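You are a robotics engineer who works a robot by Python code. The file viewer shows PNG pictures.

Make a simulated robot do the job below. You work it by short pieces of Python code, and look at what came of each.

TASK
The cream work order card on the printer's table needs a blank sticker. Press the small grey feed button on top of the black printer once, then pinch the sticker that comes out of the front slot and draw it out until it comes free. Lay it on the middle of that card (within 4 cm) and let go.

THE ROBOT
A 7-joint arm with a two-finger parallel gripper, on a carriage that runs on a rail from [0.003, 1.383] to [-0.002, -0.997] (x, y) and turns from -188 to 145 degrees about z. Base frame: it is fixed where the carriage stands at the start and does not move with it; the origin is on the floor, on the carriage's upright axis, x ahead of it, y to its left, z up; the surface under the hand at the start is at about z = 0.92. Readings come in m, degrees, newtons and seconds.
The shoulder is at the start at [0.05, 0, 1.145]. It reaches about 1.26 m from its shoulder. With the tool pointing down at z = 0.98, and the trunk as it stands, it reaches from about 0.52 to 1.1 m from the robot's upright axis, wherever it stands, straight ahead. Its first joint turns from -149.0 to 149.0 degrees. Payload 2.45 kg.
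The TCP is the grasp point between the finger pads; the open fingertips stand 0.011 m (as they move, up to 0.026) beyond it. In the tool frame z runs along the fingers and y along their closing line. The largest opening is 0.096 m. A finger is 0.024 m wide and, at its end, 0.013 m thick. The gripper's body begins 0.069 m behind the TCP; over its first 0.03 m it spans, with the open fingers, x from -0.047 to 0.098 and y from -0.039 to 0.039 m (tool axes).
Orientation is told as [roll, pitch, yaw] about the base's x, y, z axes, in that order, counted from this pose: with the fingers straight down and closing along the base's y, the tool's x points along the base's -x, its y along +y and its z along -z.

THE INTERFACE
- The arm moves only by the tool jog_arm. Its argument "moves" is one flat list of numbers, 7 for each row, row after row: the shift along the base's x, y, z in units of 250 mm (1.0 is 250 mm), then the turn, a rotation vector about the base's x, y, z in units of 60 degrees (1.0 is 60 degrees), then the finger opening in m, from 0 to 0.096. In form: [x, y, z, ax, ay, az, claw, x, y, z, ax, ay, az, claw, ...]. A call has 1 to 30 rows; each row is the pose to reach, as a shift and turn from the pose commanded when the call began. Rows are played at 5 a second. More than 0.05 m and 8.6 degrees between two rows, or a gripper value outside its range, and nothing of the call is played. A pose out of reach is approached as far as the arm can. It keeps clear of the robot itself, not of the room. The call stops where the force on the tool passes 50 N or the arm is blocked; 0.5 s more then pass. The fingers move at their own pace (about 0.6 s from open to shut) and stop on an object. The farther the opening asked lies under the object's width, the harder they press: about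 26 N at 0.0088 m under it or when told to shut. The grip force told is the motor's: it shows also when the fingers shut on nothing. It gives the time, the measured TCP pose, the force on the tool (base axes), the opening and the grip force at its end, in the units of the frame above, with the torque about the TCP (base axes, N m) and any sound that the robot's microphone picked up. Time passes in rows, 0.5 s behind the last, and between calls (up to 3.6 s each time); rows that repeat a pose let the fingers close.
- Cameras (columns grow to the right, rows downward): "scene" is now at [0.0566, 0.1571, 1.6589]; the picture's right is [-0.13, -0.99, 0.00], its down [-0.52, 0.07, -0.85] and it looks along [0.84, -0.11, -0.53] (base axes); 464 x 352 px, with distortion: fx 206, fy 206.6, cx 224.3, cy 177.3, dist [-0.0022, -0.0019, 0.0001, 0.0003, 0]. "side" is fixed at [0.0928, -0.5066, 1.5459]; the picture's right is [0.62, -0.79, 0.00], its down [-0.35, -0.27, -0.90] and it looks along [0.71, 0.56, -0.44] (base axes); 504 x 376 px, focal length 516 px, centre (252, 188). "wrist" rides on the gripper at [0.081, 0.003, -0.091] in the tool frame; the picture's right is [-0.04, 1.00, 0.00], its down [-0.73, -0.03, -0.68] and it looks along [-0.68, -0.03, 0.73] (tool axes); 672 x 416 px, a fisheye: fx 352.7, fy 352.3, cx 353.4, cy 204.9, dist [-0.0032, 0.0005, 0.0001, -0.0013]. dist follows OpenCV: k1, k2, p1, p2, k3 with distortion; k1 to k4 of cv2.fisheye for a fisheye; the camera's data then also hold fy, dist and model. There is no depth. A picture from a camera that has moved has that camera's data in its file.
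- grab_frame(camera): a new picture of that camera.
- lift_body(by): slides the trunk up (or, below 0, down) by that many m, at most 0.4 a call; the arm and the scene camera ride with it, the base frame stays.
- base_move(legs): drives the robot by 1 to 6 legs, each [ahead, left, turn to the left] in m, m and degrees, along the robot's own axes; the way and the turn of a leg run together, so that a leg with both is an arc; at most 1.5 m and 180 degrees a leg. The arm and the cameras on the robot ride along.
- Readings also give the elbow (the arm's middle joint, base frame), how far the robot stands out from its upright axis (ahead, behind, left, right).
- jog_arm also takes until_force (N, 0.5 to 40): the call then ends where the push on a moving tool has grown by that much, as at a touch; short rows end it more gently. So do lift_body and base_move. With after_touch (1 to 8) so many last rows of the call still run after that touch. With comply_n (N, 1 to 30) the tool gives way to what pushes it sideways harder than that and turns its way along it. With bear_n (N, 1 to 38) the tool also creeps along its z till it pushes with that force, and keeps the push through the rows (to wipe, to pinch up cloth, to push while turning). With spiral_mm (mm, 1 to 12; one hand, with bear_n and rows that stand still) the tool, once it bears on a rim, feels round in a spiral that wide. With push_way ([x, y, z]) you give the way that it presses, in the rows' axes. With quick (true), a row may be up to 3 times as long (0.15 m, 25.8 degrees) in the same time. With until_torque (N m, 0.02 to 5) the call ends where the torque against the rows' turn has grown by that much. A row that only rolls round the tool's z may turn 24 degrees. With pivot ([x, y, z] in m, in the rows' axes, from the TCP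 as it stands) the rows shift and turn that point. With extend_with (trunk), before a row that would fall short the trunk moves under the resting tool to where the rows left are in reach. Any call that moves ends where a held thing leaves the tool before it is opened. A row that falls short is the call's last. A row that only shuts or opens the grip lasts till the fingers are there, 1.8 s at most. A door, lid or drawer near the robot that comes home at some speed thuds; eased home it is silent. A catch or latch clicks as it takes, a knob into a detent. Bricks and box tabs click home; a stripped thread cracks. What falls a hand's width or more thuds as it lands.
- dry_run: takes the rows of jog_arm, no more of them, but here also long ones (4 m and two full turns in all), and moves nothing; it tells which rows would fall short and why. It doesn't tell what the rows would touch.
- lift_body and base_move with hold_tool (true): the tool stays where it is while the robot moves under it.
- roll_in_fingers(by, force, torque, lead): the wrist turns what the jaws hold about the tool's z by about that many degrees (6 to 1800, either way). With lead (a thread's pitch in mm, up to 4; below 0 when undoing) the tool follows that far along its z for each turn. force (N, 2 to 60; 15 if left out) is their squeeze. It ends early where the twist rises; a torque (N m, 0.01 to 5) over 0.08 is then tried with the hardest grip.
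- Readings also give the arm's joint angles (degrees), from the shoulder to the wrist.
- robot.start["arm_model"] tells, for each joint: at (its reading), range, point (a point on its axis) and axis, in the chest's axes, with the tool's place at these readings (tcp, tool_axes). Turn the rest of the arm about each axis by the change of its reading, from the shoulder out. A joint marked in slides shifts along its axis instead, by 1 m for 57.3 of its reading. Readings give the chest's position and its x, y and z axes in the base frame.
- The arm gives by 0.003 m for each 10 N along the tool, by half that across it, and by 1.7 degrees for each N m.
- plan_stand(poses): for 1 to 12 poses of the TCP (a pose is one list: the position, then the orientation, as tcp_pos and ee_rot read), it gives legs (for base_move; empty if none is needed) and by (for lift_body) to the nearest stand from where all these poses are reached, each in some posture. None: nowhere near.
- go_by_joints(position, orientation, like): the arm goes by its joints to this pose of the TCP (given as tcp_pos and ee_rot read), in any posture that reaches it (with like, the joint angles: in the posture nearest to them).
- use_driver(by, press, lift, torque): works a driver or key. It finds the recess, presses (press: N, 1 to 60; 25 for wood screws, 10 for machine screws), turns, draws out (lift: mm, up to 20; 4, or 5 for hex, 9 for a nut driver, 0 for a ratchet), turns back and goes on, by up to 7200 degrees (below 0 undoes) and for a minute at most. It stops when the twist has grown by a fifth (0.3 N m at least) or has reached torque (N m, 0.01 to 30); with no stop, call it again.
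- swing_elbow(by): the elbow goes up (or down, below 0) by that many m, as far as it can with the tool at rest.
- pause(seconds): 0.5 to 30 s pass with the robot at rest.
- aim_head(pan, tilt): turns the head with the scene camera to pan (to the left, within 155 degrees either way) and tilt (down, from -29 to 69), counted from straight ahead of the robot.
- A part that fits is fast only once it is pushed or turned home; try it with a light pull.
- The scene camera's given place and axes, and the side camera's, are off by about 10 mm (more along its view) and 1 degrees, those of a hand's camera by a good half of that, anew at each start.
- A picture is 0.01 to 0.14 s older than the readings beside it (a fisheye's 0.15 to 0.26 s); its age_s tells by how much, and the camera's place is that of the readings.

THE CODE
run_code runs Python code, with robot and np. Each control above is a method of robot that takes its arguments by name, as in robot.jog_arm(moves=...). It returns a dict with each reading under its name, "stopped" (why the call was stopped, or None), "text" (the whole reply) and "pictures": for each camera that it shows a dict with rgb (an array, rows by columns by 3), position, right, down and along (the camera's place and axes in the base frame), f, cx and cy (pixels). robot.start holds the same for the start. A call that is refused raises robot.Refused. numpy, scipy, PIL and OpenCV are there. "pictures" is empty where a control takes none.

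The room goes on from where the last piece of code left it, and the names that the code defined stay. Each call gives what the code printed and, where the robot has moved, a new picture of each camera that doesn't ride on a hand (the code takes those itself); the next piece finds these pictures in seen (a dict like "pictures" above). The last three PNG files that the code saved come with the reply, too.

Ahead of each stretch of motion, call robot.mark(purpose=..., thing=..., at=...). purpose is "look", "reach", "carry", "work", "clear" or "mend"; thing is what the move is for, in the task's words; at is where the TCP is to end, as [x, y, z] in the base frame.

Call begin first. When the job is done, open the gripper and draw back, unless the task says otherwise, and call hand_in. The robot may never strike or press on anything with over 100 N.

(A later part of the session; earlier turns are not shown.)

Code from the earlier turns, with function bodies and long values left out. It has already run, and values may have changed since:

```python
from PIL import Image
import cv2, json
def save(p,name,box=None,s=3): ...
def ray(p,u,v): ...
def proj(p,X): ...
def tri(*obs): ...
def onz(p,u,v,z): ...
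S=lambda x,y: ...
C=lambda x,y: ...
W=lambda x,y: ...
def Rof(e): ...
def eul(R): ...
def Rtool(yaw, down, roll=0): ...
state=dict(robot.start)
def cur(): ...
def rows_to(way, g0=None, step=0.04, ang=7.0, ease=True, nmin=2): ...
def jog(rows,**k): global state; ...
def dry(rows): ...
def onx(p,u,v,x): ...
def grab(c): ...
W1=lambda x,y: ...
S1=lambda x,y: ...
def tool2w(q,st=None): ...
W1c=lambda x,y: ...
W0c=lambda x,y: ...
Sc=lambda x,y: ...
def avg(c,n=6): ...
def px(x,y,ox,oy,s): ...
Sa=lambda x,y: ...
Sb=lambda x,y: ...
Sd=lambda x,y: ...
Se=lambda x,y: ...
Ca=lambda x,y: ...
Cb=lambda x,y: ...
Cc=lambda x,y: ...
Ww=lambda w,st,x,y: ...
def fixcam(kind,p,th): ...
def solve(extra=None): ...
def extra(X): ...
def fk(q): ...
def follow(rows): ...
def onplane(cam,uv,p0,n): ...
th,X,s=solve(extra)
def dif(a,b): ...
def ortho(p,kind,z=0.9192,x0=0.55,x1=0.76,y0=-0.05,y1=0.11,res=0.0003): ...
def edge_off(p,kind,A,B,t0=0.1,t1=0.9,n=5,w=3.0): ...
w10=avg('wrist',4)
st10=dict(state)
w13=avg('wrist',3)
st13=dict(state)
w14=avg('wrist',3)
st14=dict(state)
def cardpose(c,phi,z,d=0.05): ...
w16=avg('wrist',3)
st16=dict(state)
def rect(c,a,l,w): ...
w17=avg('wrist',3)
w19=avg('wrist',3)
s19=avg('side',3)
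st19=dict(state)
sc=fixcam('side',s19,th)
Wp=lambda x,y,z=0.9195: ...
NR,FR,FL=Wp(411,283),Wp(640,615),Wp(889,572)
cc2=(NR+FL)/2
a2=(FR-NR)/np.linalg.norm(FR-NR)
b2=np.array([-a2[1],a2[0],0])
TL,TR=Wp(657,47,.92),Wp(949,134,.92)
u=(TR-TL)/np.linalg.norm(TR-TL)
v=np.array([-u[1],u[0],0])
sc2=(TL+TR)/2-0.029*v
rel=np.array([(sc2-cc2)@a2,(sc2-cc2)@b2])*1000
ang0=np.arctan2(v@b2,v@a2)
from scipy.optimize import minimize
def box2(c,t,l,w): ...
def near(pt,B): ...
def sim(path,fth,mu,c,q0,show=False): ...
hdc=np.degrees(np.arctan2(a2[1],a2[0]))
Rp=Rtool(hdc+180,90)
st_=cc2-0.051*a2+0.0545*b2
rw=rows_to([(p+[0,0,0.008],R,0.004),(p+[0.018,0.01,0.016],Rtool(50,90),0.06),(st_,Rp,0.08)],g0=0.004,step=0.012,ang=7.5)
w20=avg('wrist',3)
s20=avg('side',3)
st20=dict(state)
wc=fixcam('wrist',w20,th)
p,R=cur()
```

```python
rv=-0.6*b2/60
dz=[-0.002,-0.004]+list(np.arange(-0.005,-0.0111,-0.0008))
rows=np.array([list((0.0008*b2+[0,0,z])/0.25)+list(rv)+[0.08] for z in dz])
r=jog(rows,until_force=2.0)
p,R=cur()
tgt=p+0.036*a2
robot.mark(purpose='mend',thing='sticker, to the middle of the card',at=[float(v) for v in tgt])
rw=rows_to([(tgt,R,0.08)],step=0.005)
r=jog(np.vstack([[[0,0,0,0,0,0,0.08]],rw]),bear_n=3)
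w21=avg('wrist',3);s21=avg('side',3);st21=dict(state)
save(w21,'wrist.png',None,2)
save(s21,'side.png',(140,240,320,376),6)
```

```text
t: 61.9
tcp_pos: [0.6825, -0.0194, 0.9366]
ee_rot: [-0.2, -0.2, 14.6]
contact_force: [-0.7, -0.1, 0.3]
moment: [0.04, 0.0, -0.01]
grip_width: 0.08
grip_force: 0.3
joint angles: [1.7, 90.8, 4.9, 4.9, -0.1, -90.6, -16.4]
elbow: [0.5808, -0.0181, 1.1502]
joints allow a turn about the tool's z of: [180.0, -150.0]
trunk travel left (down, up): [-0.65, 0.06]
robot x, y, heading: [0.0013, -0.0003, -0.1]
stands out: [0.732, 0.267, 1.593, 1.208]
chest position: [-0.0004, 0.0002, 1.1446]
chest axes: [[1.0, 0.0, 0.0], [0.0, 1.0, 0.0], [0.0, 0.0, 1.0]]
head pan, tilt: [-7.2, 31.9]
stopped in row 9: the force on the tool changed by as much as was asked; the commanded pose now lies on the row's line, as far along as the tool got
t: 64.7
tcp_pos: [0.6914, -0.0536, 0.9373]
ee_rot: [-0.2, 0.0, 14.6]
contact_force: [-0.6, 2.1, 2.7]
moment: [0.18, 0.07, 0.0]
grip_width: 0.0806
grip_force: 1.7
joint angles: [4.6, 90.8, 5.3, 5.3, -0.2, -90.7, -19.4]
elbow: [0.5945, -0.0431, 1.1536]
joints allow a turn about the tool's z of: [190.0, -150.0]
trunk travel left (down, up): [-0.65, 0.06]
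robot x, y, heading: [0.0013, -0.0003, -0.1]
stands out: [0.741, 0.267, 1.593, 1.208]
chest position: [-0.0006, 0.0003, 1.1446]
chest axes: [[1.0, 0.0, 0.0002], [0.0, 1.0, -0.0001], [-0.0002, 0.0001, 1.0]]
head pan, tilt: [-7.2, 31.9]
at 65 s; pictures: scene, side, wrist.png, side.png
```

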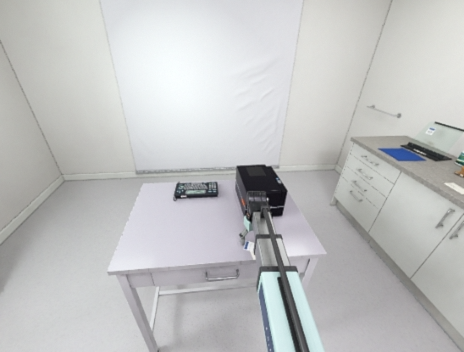

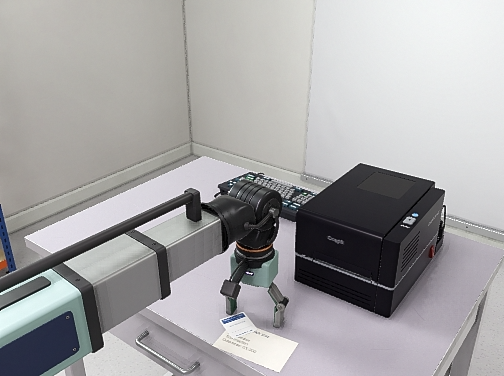

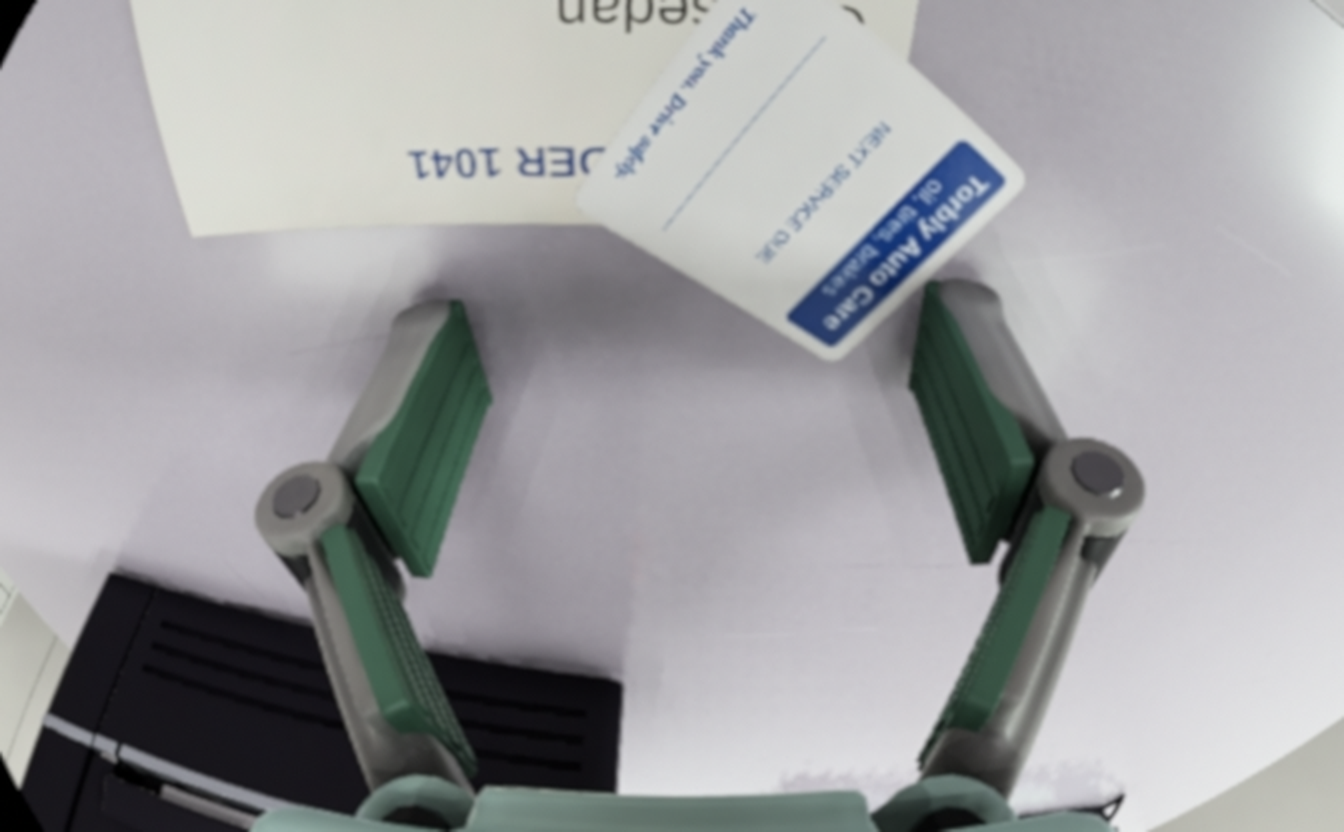

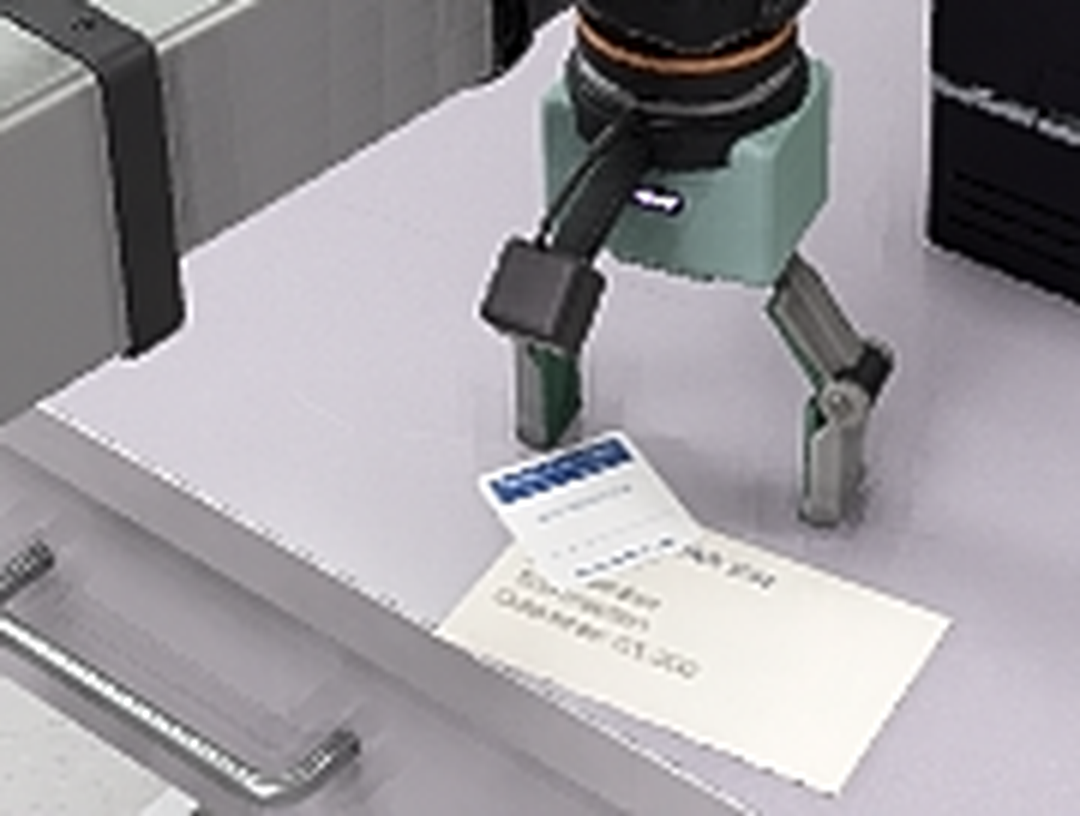

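```python
def orth2(p,kind,c,hd,z=0.9203,sx=(-0.10,0.07),sy=(-0.045,0.075),res=0.00025):
    a=np.array([np.cos(np.radians(hd)),np.sin(np.radians(hd))]);b=np.array([-a[1],a[0]])
    xs=np.arange(*sx,res);ys=np.arange(sy[1],sy[0],-res);U,V=np.meshgrid(xs,ys)
    G=np.array(c[:2])+U[...,None]*a+V[...,None]*b
    pts=np.c_[G.reshape(-1,2),np.full(U.size,z)]
    uv=proj(fixcam(kind,p,th),pts).reshape(G.shape).astype(np.float32)
    return cv2.remap(p['rgb'],uv[...,0],uv[...,1],cv2.INTER_CUBIC)
def stick(w,tl,tr,s=2,ox=0,oy=0):
    wc=fixcam('wrist',w,th);TL,TR=[onz(wc,*px(*q,ox,oy,s),0.9203) for q in (tl,tr)]
    u=(TR-TL)/np.linalg.norm(TR-TL);v=np.array([-u[1],u[0],0]);return (TL+TR)/2,np.degrees(np.arctan2(v[1],v[0]))
ims=[]
for w,tl,tr in [(w17,(611,73),(896,152)),(w19,(657,47),(949,134)),(w20,(915,162),(764,367)),(w21,(1031,180),(833,367))]:
    m,hd_=stick(w,tl,tr);print(m,hd_)
    ims.append(orth2(w,'wrist',m,hd_-90,sx=(-0.085,0.085),sy=(-0.15,0.01)))
Image.fromarray(np.vstack([np.hstack(ims[:2]),np.hstack(ims[2:])])).save('ortho.png')
```

```text
[0.6682 0.0293 0.9203] 72.08749061403674
[0.6651 0.0042 0.9203] 72.5861954160802
[0.6664 0.0025 0.9203] 74.42217422568898
[ 0.6695 -0.0165  0.9203] 66.13982480865764
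at 65 s; pictures: ortho.png
```

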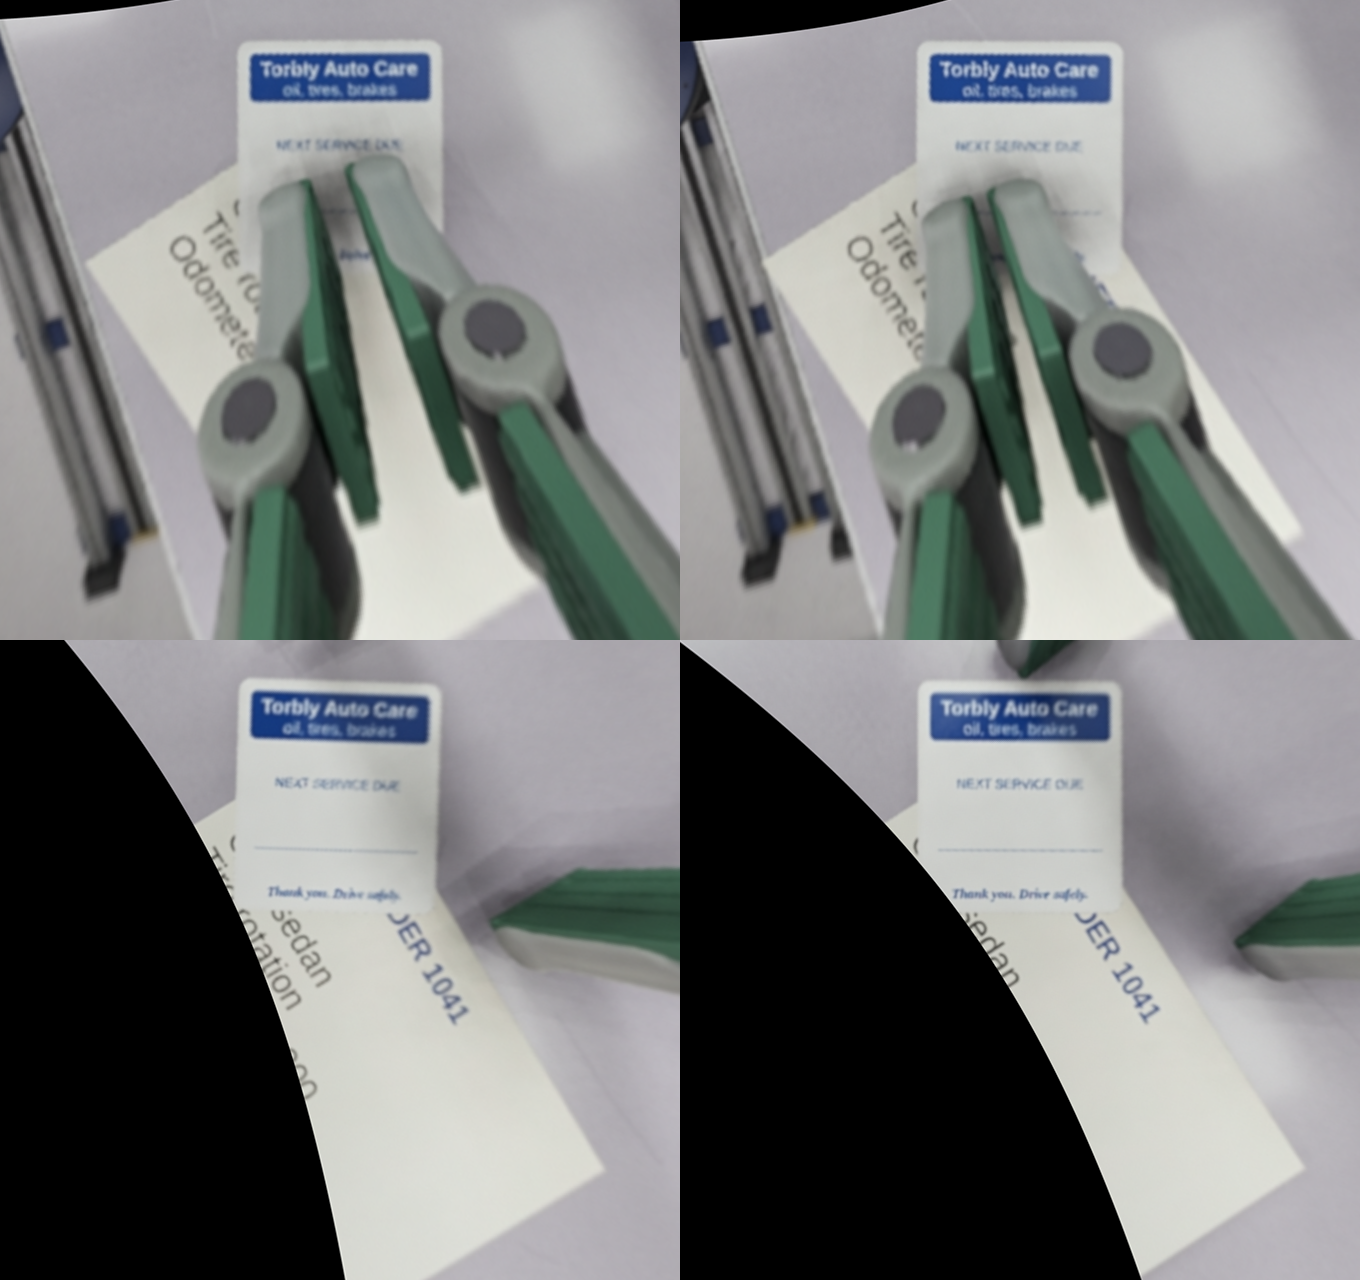

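```python
m,hs=stick(w21,(1031,180),(833,367))
v=np.array([np.cos(np.radians(hs)),np.sin(np.radians(hs)),0])
p,R=cur()
gp=m-0.0135*v;gp[2]=0.949
Rg=Rtool(hs+90,90)
robot.mark(purpose='mend',thing='sticker, to the middle of the card',at=[float(x) for x in gp])
rw=rows_to([(p-0.003*a2+[0,0,0.008],R,0.08),((p+gp)/2+[0,0,0.01],Rtool(130,90),0.07),(gp,Rg,0.058)],g0=0.08,step=0.01,ang=7)
r=jog(rw)
w22=avg('wrist',3);st22=dict(state)
save(w22,'wrist.png',None,2)
```

```text
t: 67.3
tcp_pos: [0.6652, -0.0288, 0.9484]
ee_rot: [-0.5, 0.0, 66.1]
contact_force: [0.4, -0.3, -0.1]
moment: [0.02, 0.01, 0.03]
grip_width: 0.0581
grip_force: 0.1
joint angles: [2.7, 91.9, 4.4, 4.4, -0.1, -91.4, -68.9]
elbow: [0.5637, -0.0224, 1.1605]
joints allow a turn about the tool's z of: [240.0, -100.0]
trunk travel left (down, up): [-0.65, 0.06]
robot x, y, heading: [0.0013, -0.0003, -0.1]
stands out: [0.713, 0.267, 1.593, 1.208]
chest position: [-0.0004, 0.0002, 1.1446]
chest axes: [[1.0, 0.0, 0.0], [0.0, 1.0, 0.0], [0.0, 0.0, 1.0]]
head pan, tilt: [-7.2, 31.9]
at 67 s; pictures: scene, side, wrist.png
```

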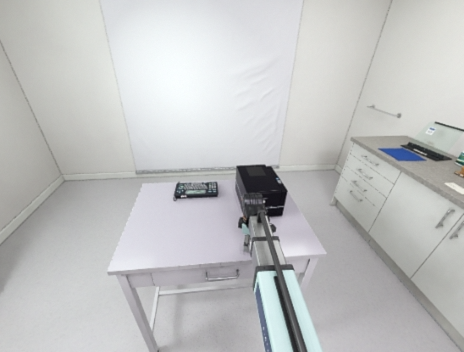

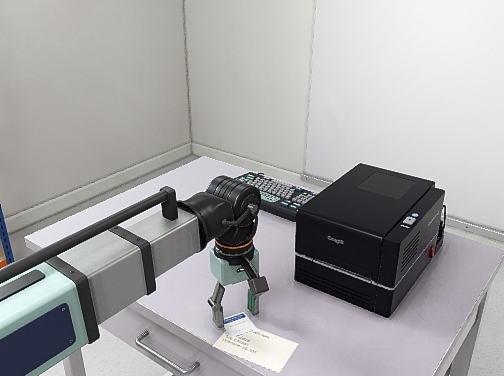

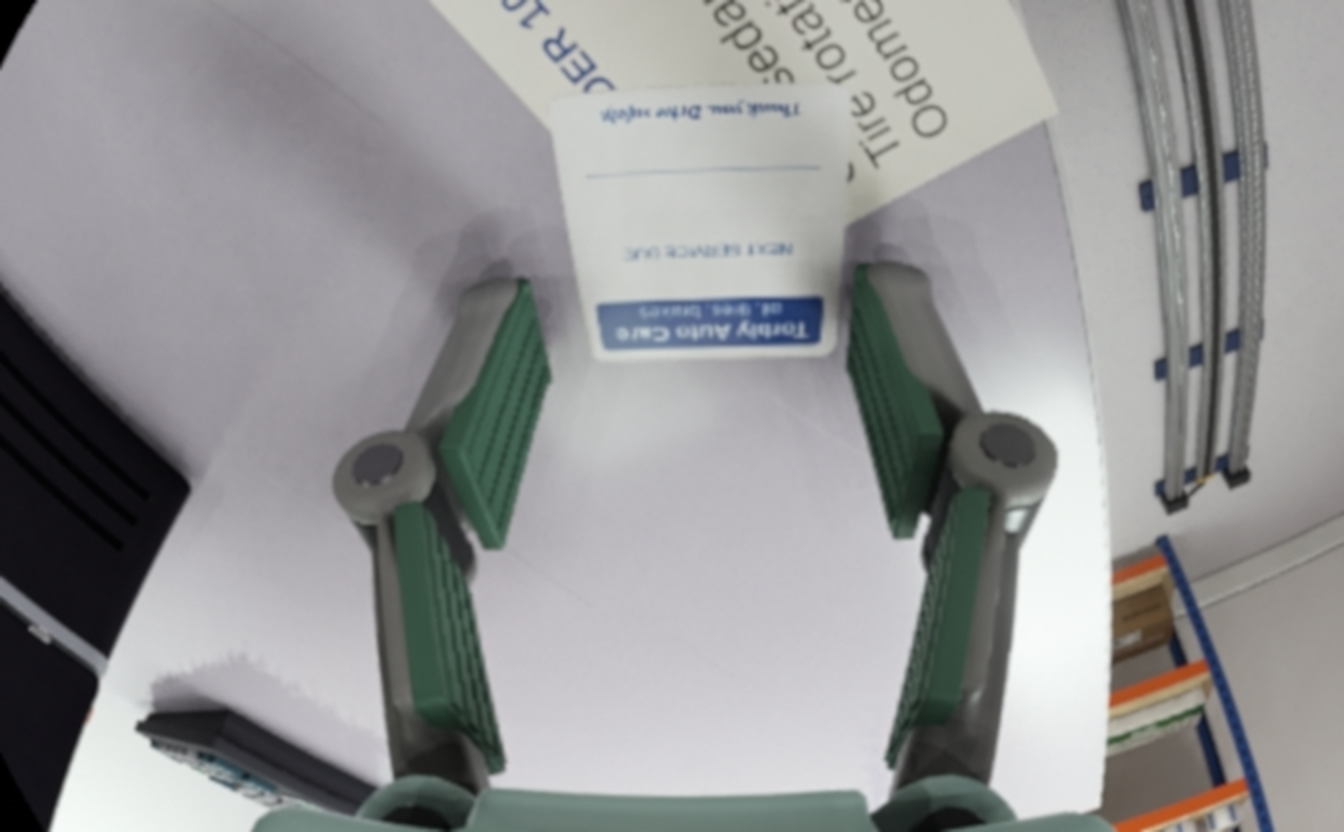

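```python
wc=fixcam('wrist',w22,th);p,R=cur()
T=lambda x,y,z=0.9203:R.T@(onz(wc,*px(x,y,0,0,2),z)-p)
for nm,(x,y) in dict(Ledge=(576,270),Ltop=(592,352),Lbot=(550,110),Redge=(843,260),Rtop=(835,345),top=(715,359),cardx=(847,226),cardNR=(1058,113)).items(): print(nm,T(x,y))
for x,y,xt in [(528,279,0.012),(856,266,0.012),(552,378,-0.012),(847,368,-0.012)]:
    Y=onplane(wc,px(x,y,0,0,2),p+R[:,0]*xt,R[:,0]);print('tip',R.T@(Y-p),Y)
print(R)
```

```text
Ledge [ 0.0094 -0.0235  0.0283]
Ltop [-0.0106 -0.0232  0.0283]
Lbot [ 0.0415 -0.0235  0.0283]
Redge [0.0096 0.0269 0.0279]
Rtop [-0.0105  0.0268  0.0279]
top [-0.0135  0.0021  0.0281]
cardx [0.017  0.0272 0.0279]
cardNR [0.0413 0.0645 0.0275]
tip [ 0.012  -0.0311  0.0218] [ 0.6889 -0.0524  0.9268]
tip [0.012  0.0282 0.0218] [ 0.6348 -0.0284  0.9264]
tip [-0.012  -0.031   0.0222] [ 0.6985 -0.0305  0.9265]
tip [-0.012   0.0285  0.0221] [ 0.6442 -0.0064  0.9261]
[[-0.4051 -0.9142  0.008 ]
 [-0.9143  0.4051 -0.0035]
 [-0.     -0.0087 -1.    ]]
at 67 s; pictures: none, as the robot has not moved
```

```python
ty=R[:,1]*[1,1,0];rv=np.cross(ty,[0,0,1])*0.4/60
dz=[-0.0015,-0.003]+list(np.arange(-0.004,-0.0101,-0.0008))
rows=np.array([list((ty*min(0.003,0.0015*(i+1))+[0,0,z])/0.25)+list(rv)+[0.058] for i,z in enumerate(dz)])
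r=jog(rows,until_force=2.0)
rows=np.array([[0,0,-0.0004/0.25,0,0,0,g] for g in (0.053,0.053,0.053)])
r=jog(rows)
w23=avg('wrist',3);st23=dict(state)
save(w23,'wrist.png',(220,60,480,220),5)
```

```text
t: 69.4
tcp_pos: [0.6616, -0.027, 0.9437]
ee_rot: [0.0, 0.1, 66.1]
contact_force: [-1.3, 0.4, 0.7]
moment: [-0.03, 0.0, -0.01]
grip_width: 0.0581
grip_force: 0.2
joint angles: [2.6, 91.4, 4.4, 4.4, -0.1, -91.4, -68.8]
elbow: [0.5616, -0.0227, 1.1571]
joints allow a turn about the tool's z of: [240.0, -100.0]
trunk travel left (down, up): [-0.65, 0.06]
robot x, y, heading: [0.0013, -0.0003, -0.1]
stands out: [0.71, 0.267, 1.593, 1.208]
chest position: [-0.0004, 0.0002, 1.1445]
chest axes: [[1.0, 0.0, 0.0], [0.0, 1.0, 0.0], [0.0, 0.0, 1.0]]
head pan, tilt: [-7.2, 31.9]
stopped in row 8: the force on the tool changed by as much as was asked; the commanded pose now lies on the row's line, as far along as the tool got
t: 70.6
tcp_pos: [0.661, -0.0273, 0.9435]
ee_rot: [0.0, 0.0, 66.1]
contact_force: [1.0, 2.3, 6.1]
mean force: [0.17, 2.19, 4.21]
moment: [0.05, 0.02, -0.02]
grip_width: 0.0534
grip_force: 1.0
joint angles: [2.6, 91.4, 4.4, 4.4, 0.0, -91.4, -68.9]
elbow: [0.5617, -0.0246, 1.1594]
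joints allow a turn about the tool's z of: [240.0, -100.0]
trunk travel left (down, up): [-0.65, 0.06]
robot x, y, heading: [0.0013, -0.0003, -0.1]
stands out: [0.707, 0.267, 1.593, 1.208]
chest position: [-0.0007, 0.0004, 1.1446]
chest axes: [[1.0, 0.0001, 0.0003], [-0.0001, 1.0, -0.0002], [-0.0003, 0.0002, 1.0]]
head pan, tilt: [-7.2, 31.9]
at 71 s; pictures: scene, side, wrist.png
```

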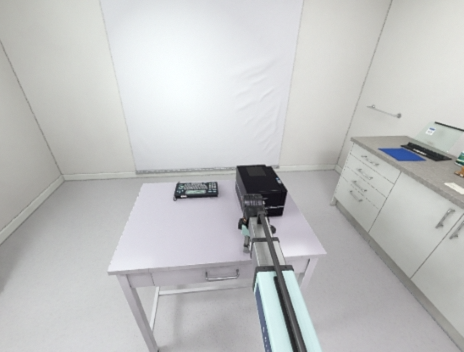

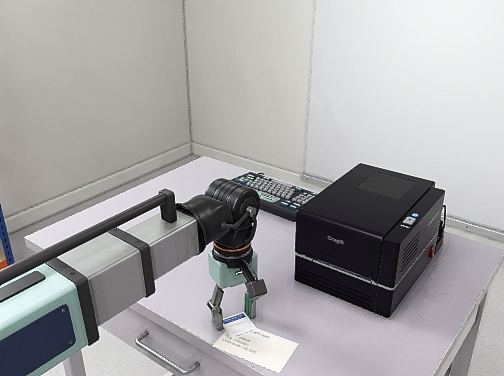

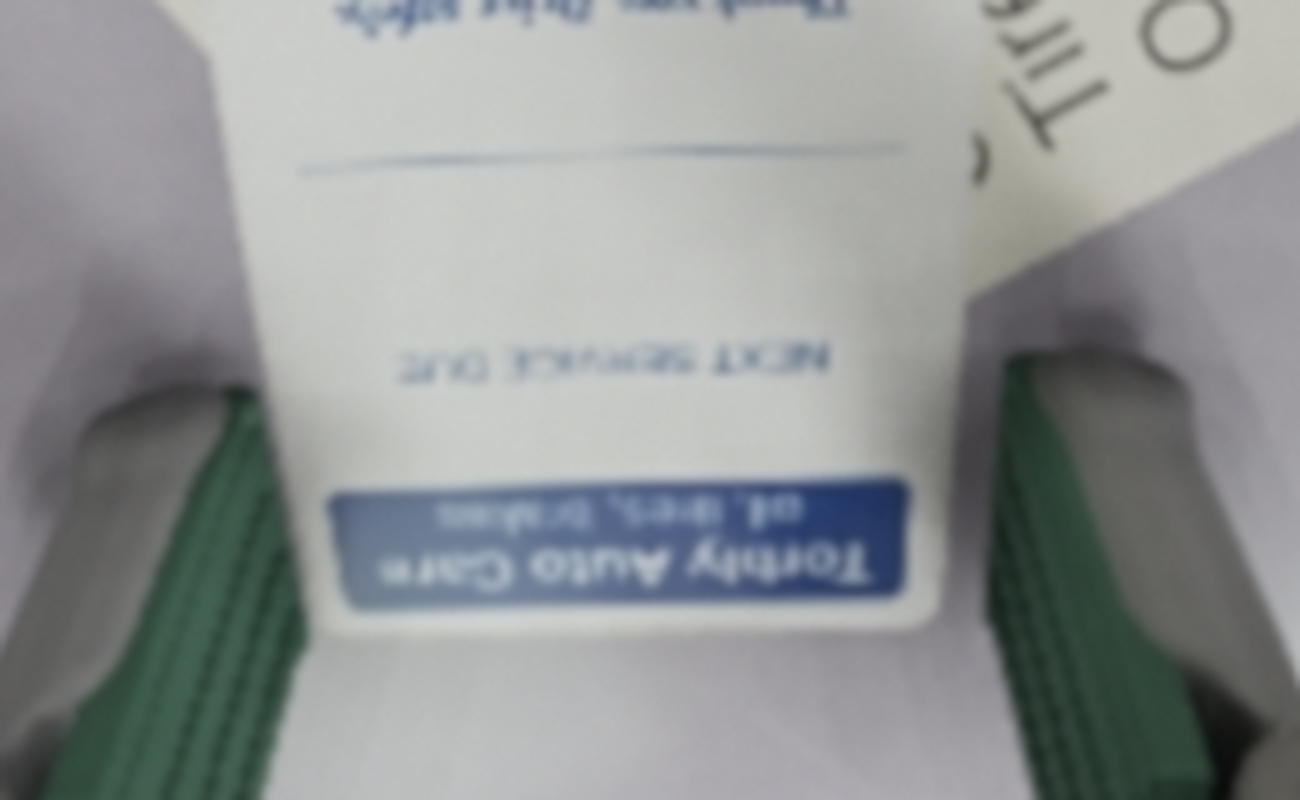

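```python
rows=[[0,0,0.0003/0.25,0,0,0,0.0479]]*3+[[0,0,z/0.25,0,0,0,0.0479] for z in (0.001,0.002,0.0032,0.0045,0.0055)]
r=jog(np.array(rows))
w24=avg('wrist',3);s24=avg('side',3);st24=dict(state)
save(w24,'wrist.png',None,2)
save(s24,'side.png',(190,280,320,376),8)
```

```text
t: 72.8
tcp_pos: [0.6609, -0.0273, 0.9484]
ee_rot: [0.0, 0.0, 66.1]
contact_force: [-0.2, 0.6, -0.2]
moment: [0.0, -0.03, 0.03]
grip_width: 0.0475
grip_force: 0.0
joint angles: [2.6, 91.8, 4.4, 4.4, 0.0, -91.8, -68.8]
elbow: [0.5605, -0.0253, 1.1591]
joints allow a turn about the tool's z of: [240.0, -100.0]
trunk travel left (down, up): [-0.65, 0.06]
robot x, y, heading: [0.0013, -0.0003, -0.1]
stands out: [0.704, 0.267, 1.593, 1.208]
chest position: [-0.0004, 0.0002, 1.1446]
chest axes: [[1.0, 0.0, 0.0], [0.0, 1.0, 0.0], [0.0, 0.0, 1.0]]
head pan, tilt: [-7.2, 31.9]
at 73 s; pictures: scene, side, wrist.png, side.png
```

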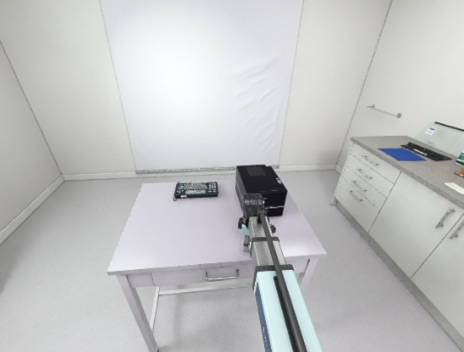

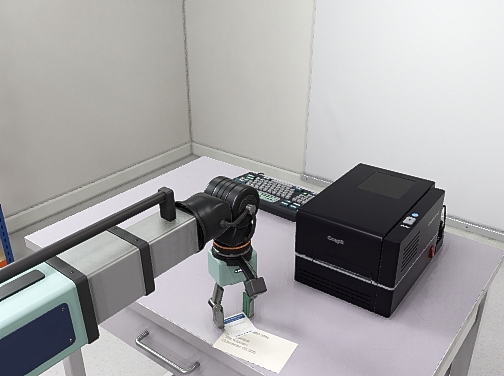

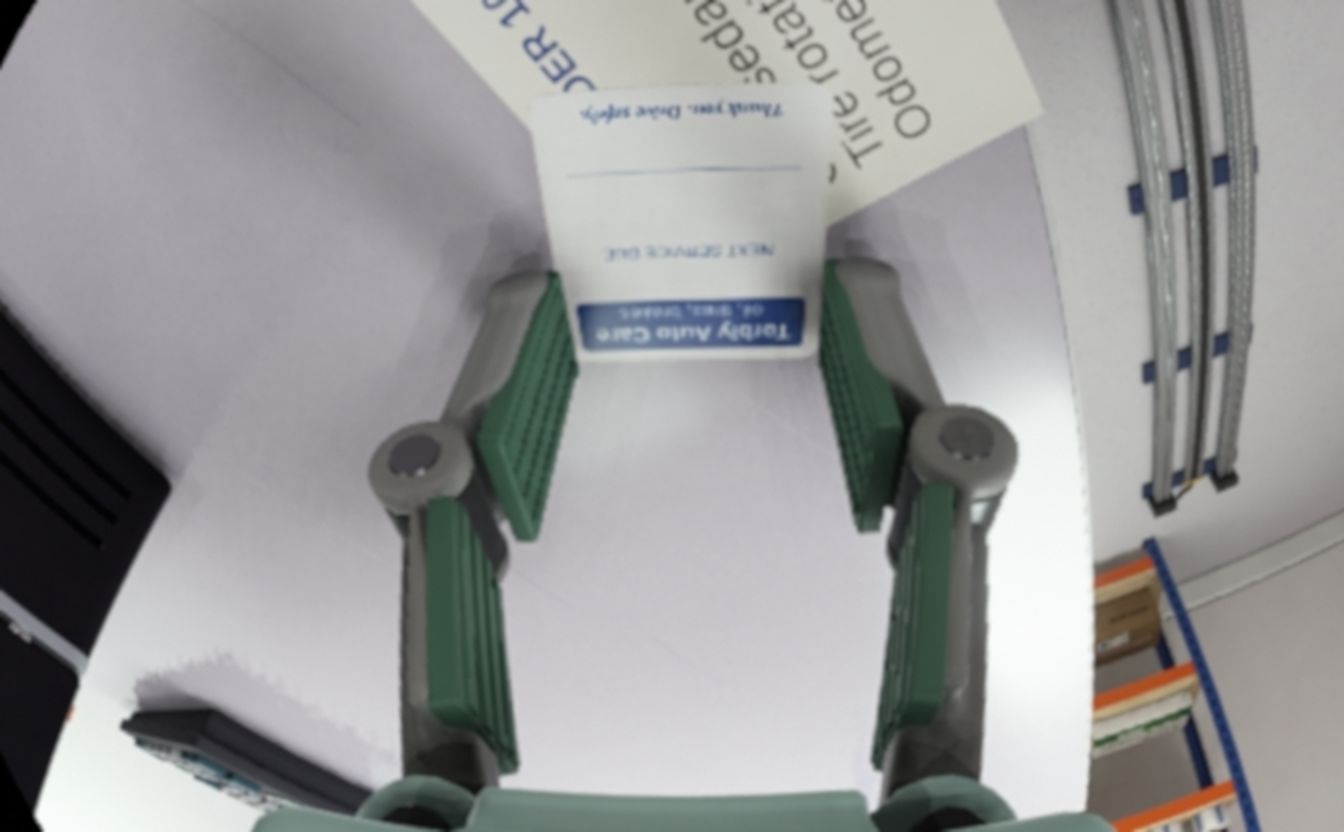

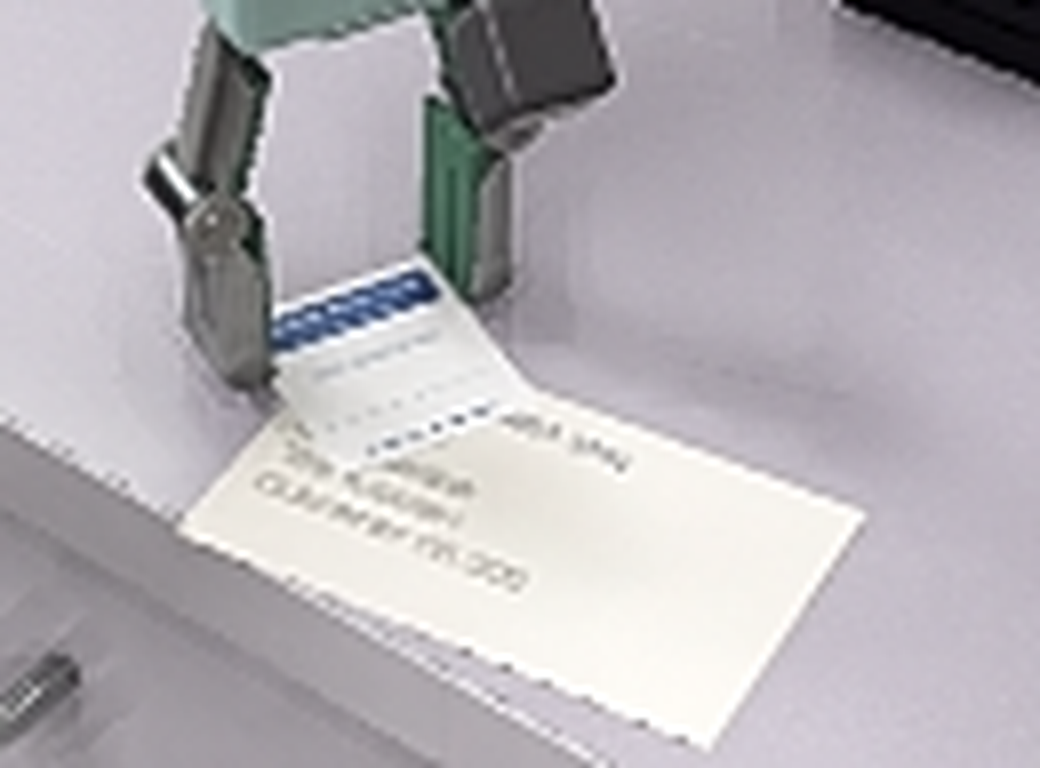

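```python
sc=fixcam('side',s24,th);wc=fixcam('wrist',w24,th)
cs_=[onz(sc,*px(x,y,190,280,8),0.9195) for x,y in [(177,527),(708,750),(866,515)]];print('card side',cs_)
Wp=lambda x,y,z=0.9199:onz(wc,*px(x,y,0,0,2),z)
print('card wrist NR',Wp(1043,116),'short edge',Wp(828,227),'long edge',Wp(531,131),Wp(411,0),'bottom edge',Wp(997,0))
d=cs_[1]-cs_[0];hdc=np.degrees(np.arctan2(d[1],d[0]));d2=Wp(411,0)-Wp(531,131);print(hdc,np.degrees(np.arctan2(d2[1],d2[0])))
a2=d/np.linalg.norm(d);b2=np.array([-a2[1],a2[0],0])
cw=Wp(1043,116)+0.0635*a2+0.038*b2;cs2=(cs_[0]+cs_[2])/2;print(cw,cs2)
m,hs=stick(w24,(817,357),(579,362));v=np.array([np.cos(np.radians(hs)),np.sin(np.radians(hs)),0]);sc2=m-0.029*v
rel=np.array([(sc2-cw)@a2,(sc2-cw)@b2])*1000;ang0=np.radians(hs-hdc);print(rel,hs-hdc,box2(rel,ang0,58,51).round(0))
for dd,tp in [(-8,46),(-10,48),(-12,50),(-14,52)]:
    e=np.array([np.cos(np.radians(dd)),np.sin(np.radians(dd))]);n=np.array([-e[1],e[0]])
    B=box2(rel,ang0,58,51);TLc,TRc=B[0],B[3];s_e=TLc[0]+(TRc[0]-TLc[0])*(tp-TLc[1])/(TRc[1]-TLc[1])
    corner=np.array([s_e,tp])-4*e;stroke=min((corner[1]-39.5)/-e[1],52)
    c0=corner-6.5*e+12*n;hold=corner+99*e
    print('d',dd,'corner',corner.round(0),'stroke',round(stroke),'hold corner',hold.round(0))
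    for mu,c in [(0.5,24),(1.0,34)]:
        o=sim(np.linspace(c0,c0+stroke*e,100),np.radians(dd),mu,c,[rel[0],rel[1],ang0]);q=o[-1,2:]
        Bf=box2(q[:2],np.radians(q[2]),58,51);print('   ',q.round(0),round(np.hypot(*q[:2])),Bf.round(0).tolist(),round(near(hold,Bf)[0],1))
```

```text
card side [array([ 0.5879, -0.0384,  0.9195]), array([ 0.6049, -0.1642,  0.9195]), array([ 0.6797, -0.1534,  0.9195])]
card wrist NR [ 0.5889 -0.038   0.9199] short edge [ 0.6338 -0.0319  0.9199] long edge [ 0.6721 -0.0726  0.9199] [ 0.6769 -0.1038  0.9199] bottom edge [ 0.5914 -0.0613  0.9199]
-82.30394827798342 -81.25383773744495
[ 0.6351 -0.0958  0.9199] [ 0.6338 -0.0959  0.9195]
[-51.2326  29.0903] 147.48862834721533 [[-89.  23.]
 [-40.  -8.]
 [-13.  35.]
 [-62.  66.]]
d -8 corner [-79.  47.] stroke 51 hold corner [19. 33.]
    [-20.  11. 112.] 23 [[-55.0, 29.0], [-34.0, -25.0], [14.0, -6.0], [-7.0, 48.0]] 19.2
    [-14.  15. 124.] 20 [[-51.0, 25.0], [-19.0, -24.0], [24.0, 4.0], [-9.0, 53.0]] 12.1
d -10 corner [-78.  49.] stroke 52 hold corner [20. 32.]
    [-22.  10. 108.] 25 [[-56.0, 30.0], [-38.0, -25.0], [11.0, -9.0], [-7.0, 46.0]] 21.3
    [-15.  13. 121.] 20 [[-51.0, 25.0], [-22.0, -25.0], [22.0, 1.0], [-8.0, 51.0]] 13.9
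d -12 corner [-76.  51.] stroke 52 hold corner [21. 30.]
    [-25.  10. 106.] 27 [[-57.0, 31.0], [-41.0, -25.0], [8.0, -11.0], [-8.0, 45.0]] 23.8
    [-17.  12. 119.] 20 [[-53.0, 25.0], [-25.0, -26.0], [20.0, -1.0], [-8.0, 49.0]] 16.1
d -14 corner [-75.  53.] stroke 52 hold corner [21. 29.]
    [-27.  10. 104.] 29 [[-59.0, 31.0], [-44.0, -25.0], [5.0, -12.0], [-10.0, 44.0]] 26.0
    [-19.  11. 118.] 21 [[-55.0, 25.0], [-28.0, -27.0], [17.0, -3.0], [-9.0, 48.0]] 18.3
at 73 s; pictures: none, as the robot has not moved
```

```python
p,R=cur()
hdc=-82.0;a2=np.array([np.cos(np.radians(hdc)),np.sin(np.radians(hdc)),0]);b2=np.array([-a2[1],a2[0],0])
cw=np.array([0.6347,-0.0958,0.9199])
dd=-12.5
e=np.cos(np.radians(dd))*a2+np.sin(np.radians(dd))*b2;n=np.array([-e[1],e[0],0])
gp=cw-0.0765*a2+0.0512*b2+0.049*e+0.012*n;gp[2]=0.939
Rg=Rtool(hdc+dd+180,90)
robot.mark(purpose='mend',thing='sticker, to the middle of the card',at=[float(x) for x in gp])
rw=rows_to([(p*0.6+gp*0.4+[0,0,0.008],Rtool(130,90),0.085),(gp,Rg,0.095)],g0=0.055,step=0.01,ang=7.5)
r=jog(rw)
w25=avg('wrist',3);s25=avg('side',3);st25=dict(state)
save(w25,'wrist.png',None,2)
save(s25,'side.png',(190,280,320,376),8)
```

```text
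t: 75.7
tcp_pos: [0.6823, -0.0626, 0.9376]
ee_rot: [0.1, 0.0, -4.3]
contact_force: [-0.2, -0.1, 0.4]
moment: [0.01, 0.02, -0.03]
grip_width: 0.0943
grip_force: 0.1
joint angles: [5.7, 90.9, 5.0, 5.0, 0.1, -90.9, -1.6]
elbow: [0.5852, -0.0503, 1.1559]
joints allow a turn about the tool's z of: [170.0, -170.0]
trunk travel left (down, up): [-0.65, 0.06]
robot x, y, heading: [0.0013, -0.0003, -0.1]
stands out: [0.73, 0.267, 1.593, 1.208]
chest position: [-0.0004, 0.0002, 1.1446]
chest axes: [[1.0, 0.0, 0.0], [0.0, 1.0, 0.0], [0.0, 0.0, 1.0]]
head pan, tilt: [-7.2, 31.9]
at 76 s; pictures: scene, side, wrist.png, side.png
```

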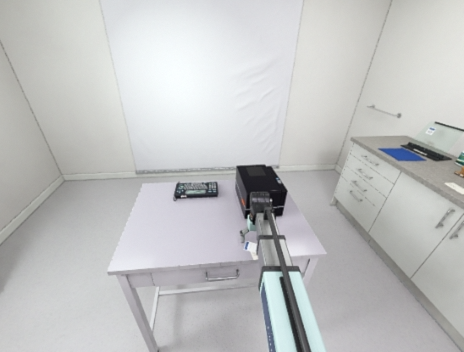

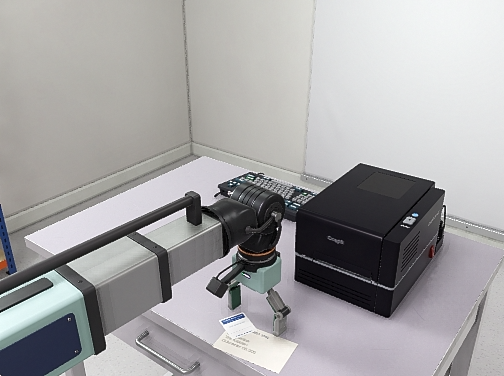

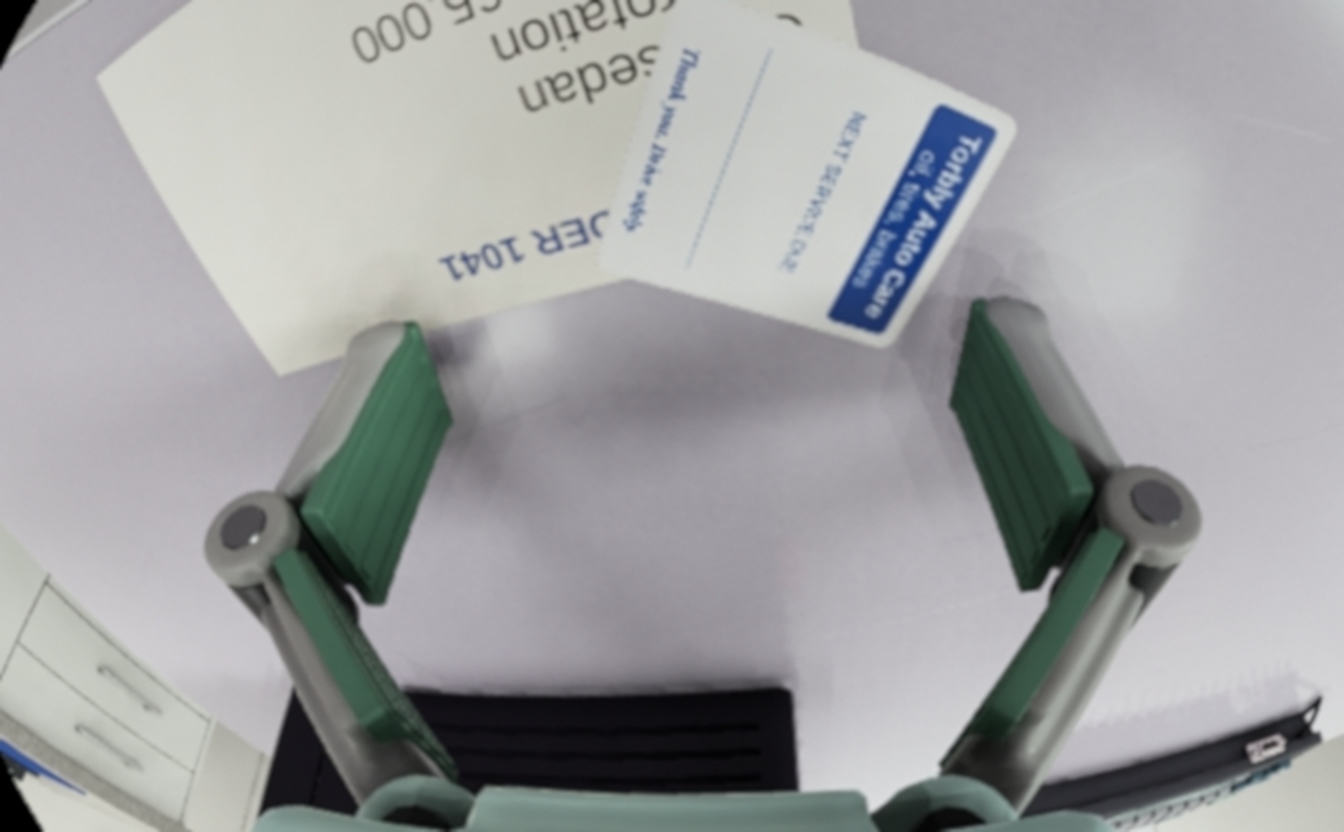

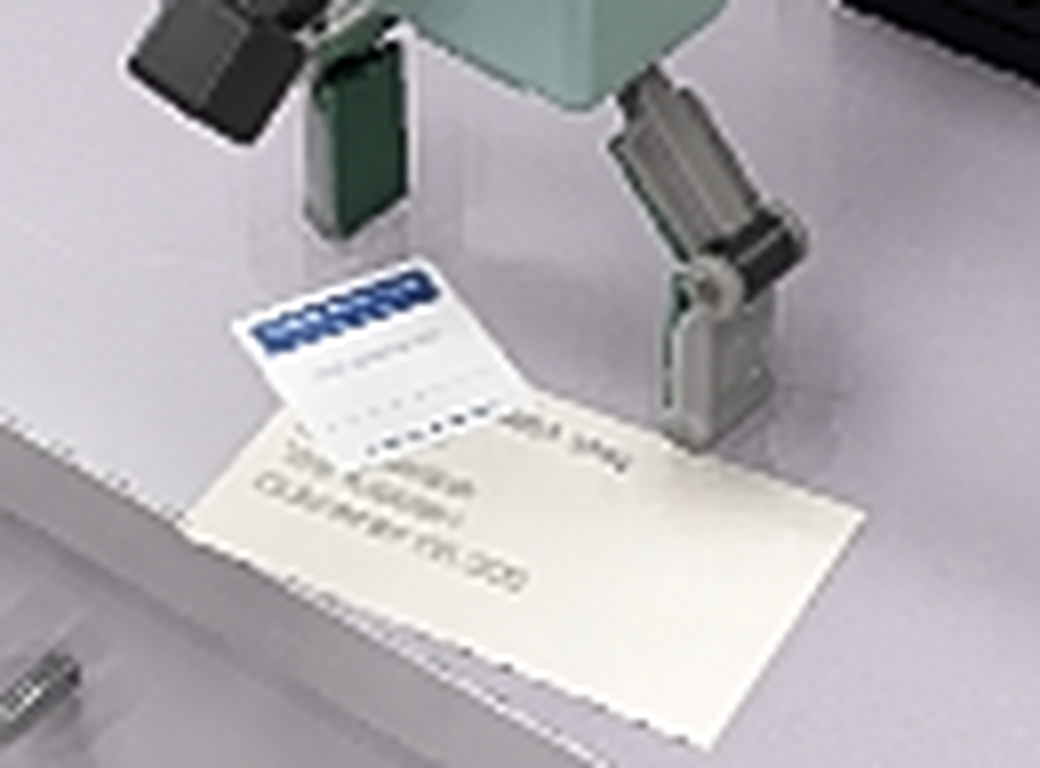

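```python
wc=fixcam('wrist',w25,th);p,R=cur()
T=lambda x,y,z=0.9200:R.T@(onz(wc,*px(x,y,0,0,2),z)-p)
for nm,(x,y) in dict(FL=(279,376),FR=(96,78),e1=(430,332),e2=(622,281),TL=(1023,117),TR=(888,353),BR=(598,271)).items(): print(nm,T(x,y))
for x,y,xt in [(416,322,0.012),(975,300,0.012)]:
    Y=onplane(wc,px(x,y,0,0,2),p+R[:,0]*xt,R[:,0]);print('tip',R.T@(Y-p),Y)
# fingertip reach against opening, from the wrist pictures so far
ext=[]
for w,st,pts in [(w25,st25,[(416,322),(975,300)]),(w10,st10,[(438,311),(951,291)]),(w20,st20,[(462,300),(925,282)]),(w13,st13,[(498,287),(888,271)]),(w22,st22,[(528,279),(856,266)]),(w14,st14,[(563,271),(822,261)]),(w16,st16,[(590,266),(796,257)]),(w19,st19,[(680,263),(704,262)])]:
    wc_=fixcam('wrist',w,th);p_=np.array(st['tcp_pos']);R_=Rof(st['ee_rot'])
    q=[R_.T@(onplane(wc_,px(x,y,0,0,2),p_+R_[:,0]*0.012,R_[:,0])-p_) for x,y in pts]
    ext.append((st['grip_width'],(q[0][2]+q[1][2])/2,q[1][1]-q[0][1]))
ext=np.array(ext);print(ext)
```

```text
FL [-0.0061 -0.0942  0.0174]
FR [ 0.0697 -0.1109  0.0174]
e1 [ 0.0026 -0.0527  0.0175]
e2 [ 0.0112 -0.0132  0.0176]
TL [0.0422 0.0548 0.0177]
TR [-0.0071  0.0364  0.0177]
BR [ 0.0135 -0.0173  0.0176]
tip [ 0.012  -0.0493  0.0075] [ 0.6666 -0.1109  0.9301]
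tip [0.012  0.0478 0.0078] [ 0.6739 -0.0141  0.9298]
[[0.0943 0.0077 0.0971]
 [0.0876 0.0139 0.0913]
 [0.08   0.0164 0.0832]
 [0.0686 0.0166 0.0692]
 [0.0581 0.0218 0.0593]
 [0.0457 0.0224 0.0468]
 [0.0363 0.0239 0.0376]
 [0.0035 0.024  0.0044]]
at 76 s; pictures: none, as the robot has not moved
```

```python
g=robot.grab_frame(camera='wrist');print(g['text']);w25b=g['pictures']['wrist']
for w,st in [(w25,st25),(w10,st10),(w20,st20),(w13,st13),(w22,st22),(w14,st14),(w16,st16),(w19,st19)]:
    R_=Rof(st['ee_rot']);print(R_.T@(w['position']-np.array(st['tcp_pos'])),R_.T@w['along'])
def tcp_of(w):
    B=np.array([w['right'],w['down'],w['along']]).T
    Rt=B@Bt.T;return w['position']-Rt@ct,Rt
R_=Rof(st10['ee_rot']);Bt=R_.T@np.array([w10['right'],w10['down'],w10['along']]).T;ct=np.array([0.081,0.003,-0.091])
ext=[]
for w,gw,pts in [(w25,.0943,[(416,322),(975,300)]),(w10,.0876,[(438,311),(951,291)]),(w20,.08,[(462,300),(925,282)]),(w13,.0686,[(498,287),(888,271)]),(w22,.0581,[(528,279),(856,266)]),(w14,.0457,[(563,271),(822,261)]),(w16,.0363,[(590,266),(796,257)]),(w19,.0035,[(680,263),(704,262)])]:
    wc_=fixcam('wrist',w,th);p_,R_=tcp_of(w)
    q=[R_.T@(onplane(wc_,px(x,y,0,0,2),p_+R_[:,0]*0.012,R_[:,0])-p_) for x,y in pts]
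    ext.append((gw,(q[0][2]+q[1][2])/2,q[1][1]-q[0][1],(q[0][1]+q[1][1])/2))
ext=np.array(ext);print(ext)
p,R=tcp_of(w25);print(p,eul(R))
for nm,(x,y) in dict(FL=(279,376),FR=(96,78),e1=(430,332),e2=(622,281),TL=(1023,117),TR=(888,353),BR=(598,271)).items(): print(nm,T(x,y))
```

```text
taken
[ 0.0814  0.0038 -0.093 ] [-0.6789 -0.0263  0.7338]
[ 0.0824  0.0053 -0.0909] [-0.6795 -0.0261  0.7333]
[ 0.0818  0.0033 -0.0916] [-0.6762 -0.0294  0.7362]
[ 0.0805  0.0045 -0.092 ] [-0.6788 -0.0258  0.7338]
[ 0.0815  0.0032 -0.09  ] [-0.6798 -0.0254  0.7329]
[ 0.0811  0.0023 -0.0909] [-0.679  -0.0278  0.7336]
[ 0.0814  0.0046 -0.0913] [-0.679  -0.0256  0.7337]
[ 0.082   0.0038 -0.0918] [-0.678  -0.0269  0.7345]
[[ 0.0943  0.0089  0.0964 -0.0015]
 [ 0.0876  0.0117  0.0894 -0.0016]
 [ 0.08    0.0147  0.0816 -0.0017]
 [ 0.0686  0.0182  0.0696 -0.0017]
 [ 0.0581  0.0201  0.0588 -0.0018]
 [ 0.0457  0.022   0.0467 -0.0016]
 [ 0.0363  0.0234  0.0373 -0.0015]
 [ 0.0035  0.0227  0.0043 -0.0015]]
[ 0.6819 -0.0618  0.9395] [ 0.1083  0.0433 -4.3338]
FL [-0.0066 -0.095   0.0194]
FR [ 0.0691 -0.1116  0.0194]
e1 [ 0.002  -0.0534  0.0194]
e2 [ 0.0108 -0.014   0.0195]
TL [0.0418 0.054  0.0197]
TR [-0.0075  0.0357  0.0196]
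BR [ 0.0131 -0.018   0.0195]
at 76 s; pictures: none, as the robot has not moved
```

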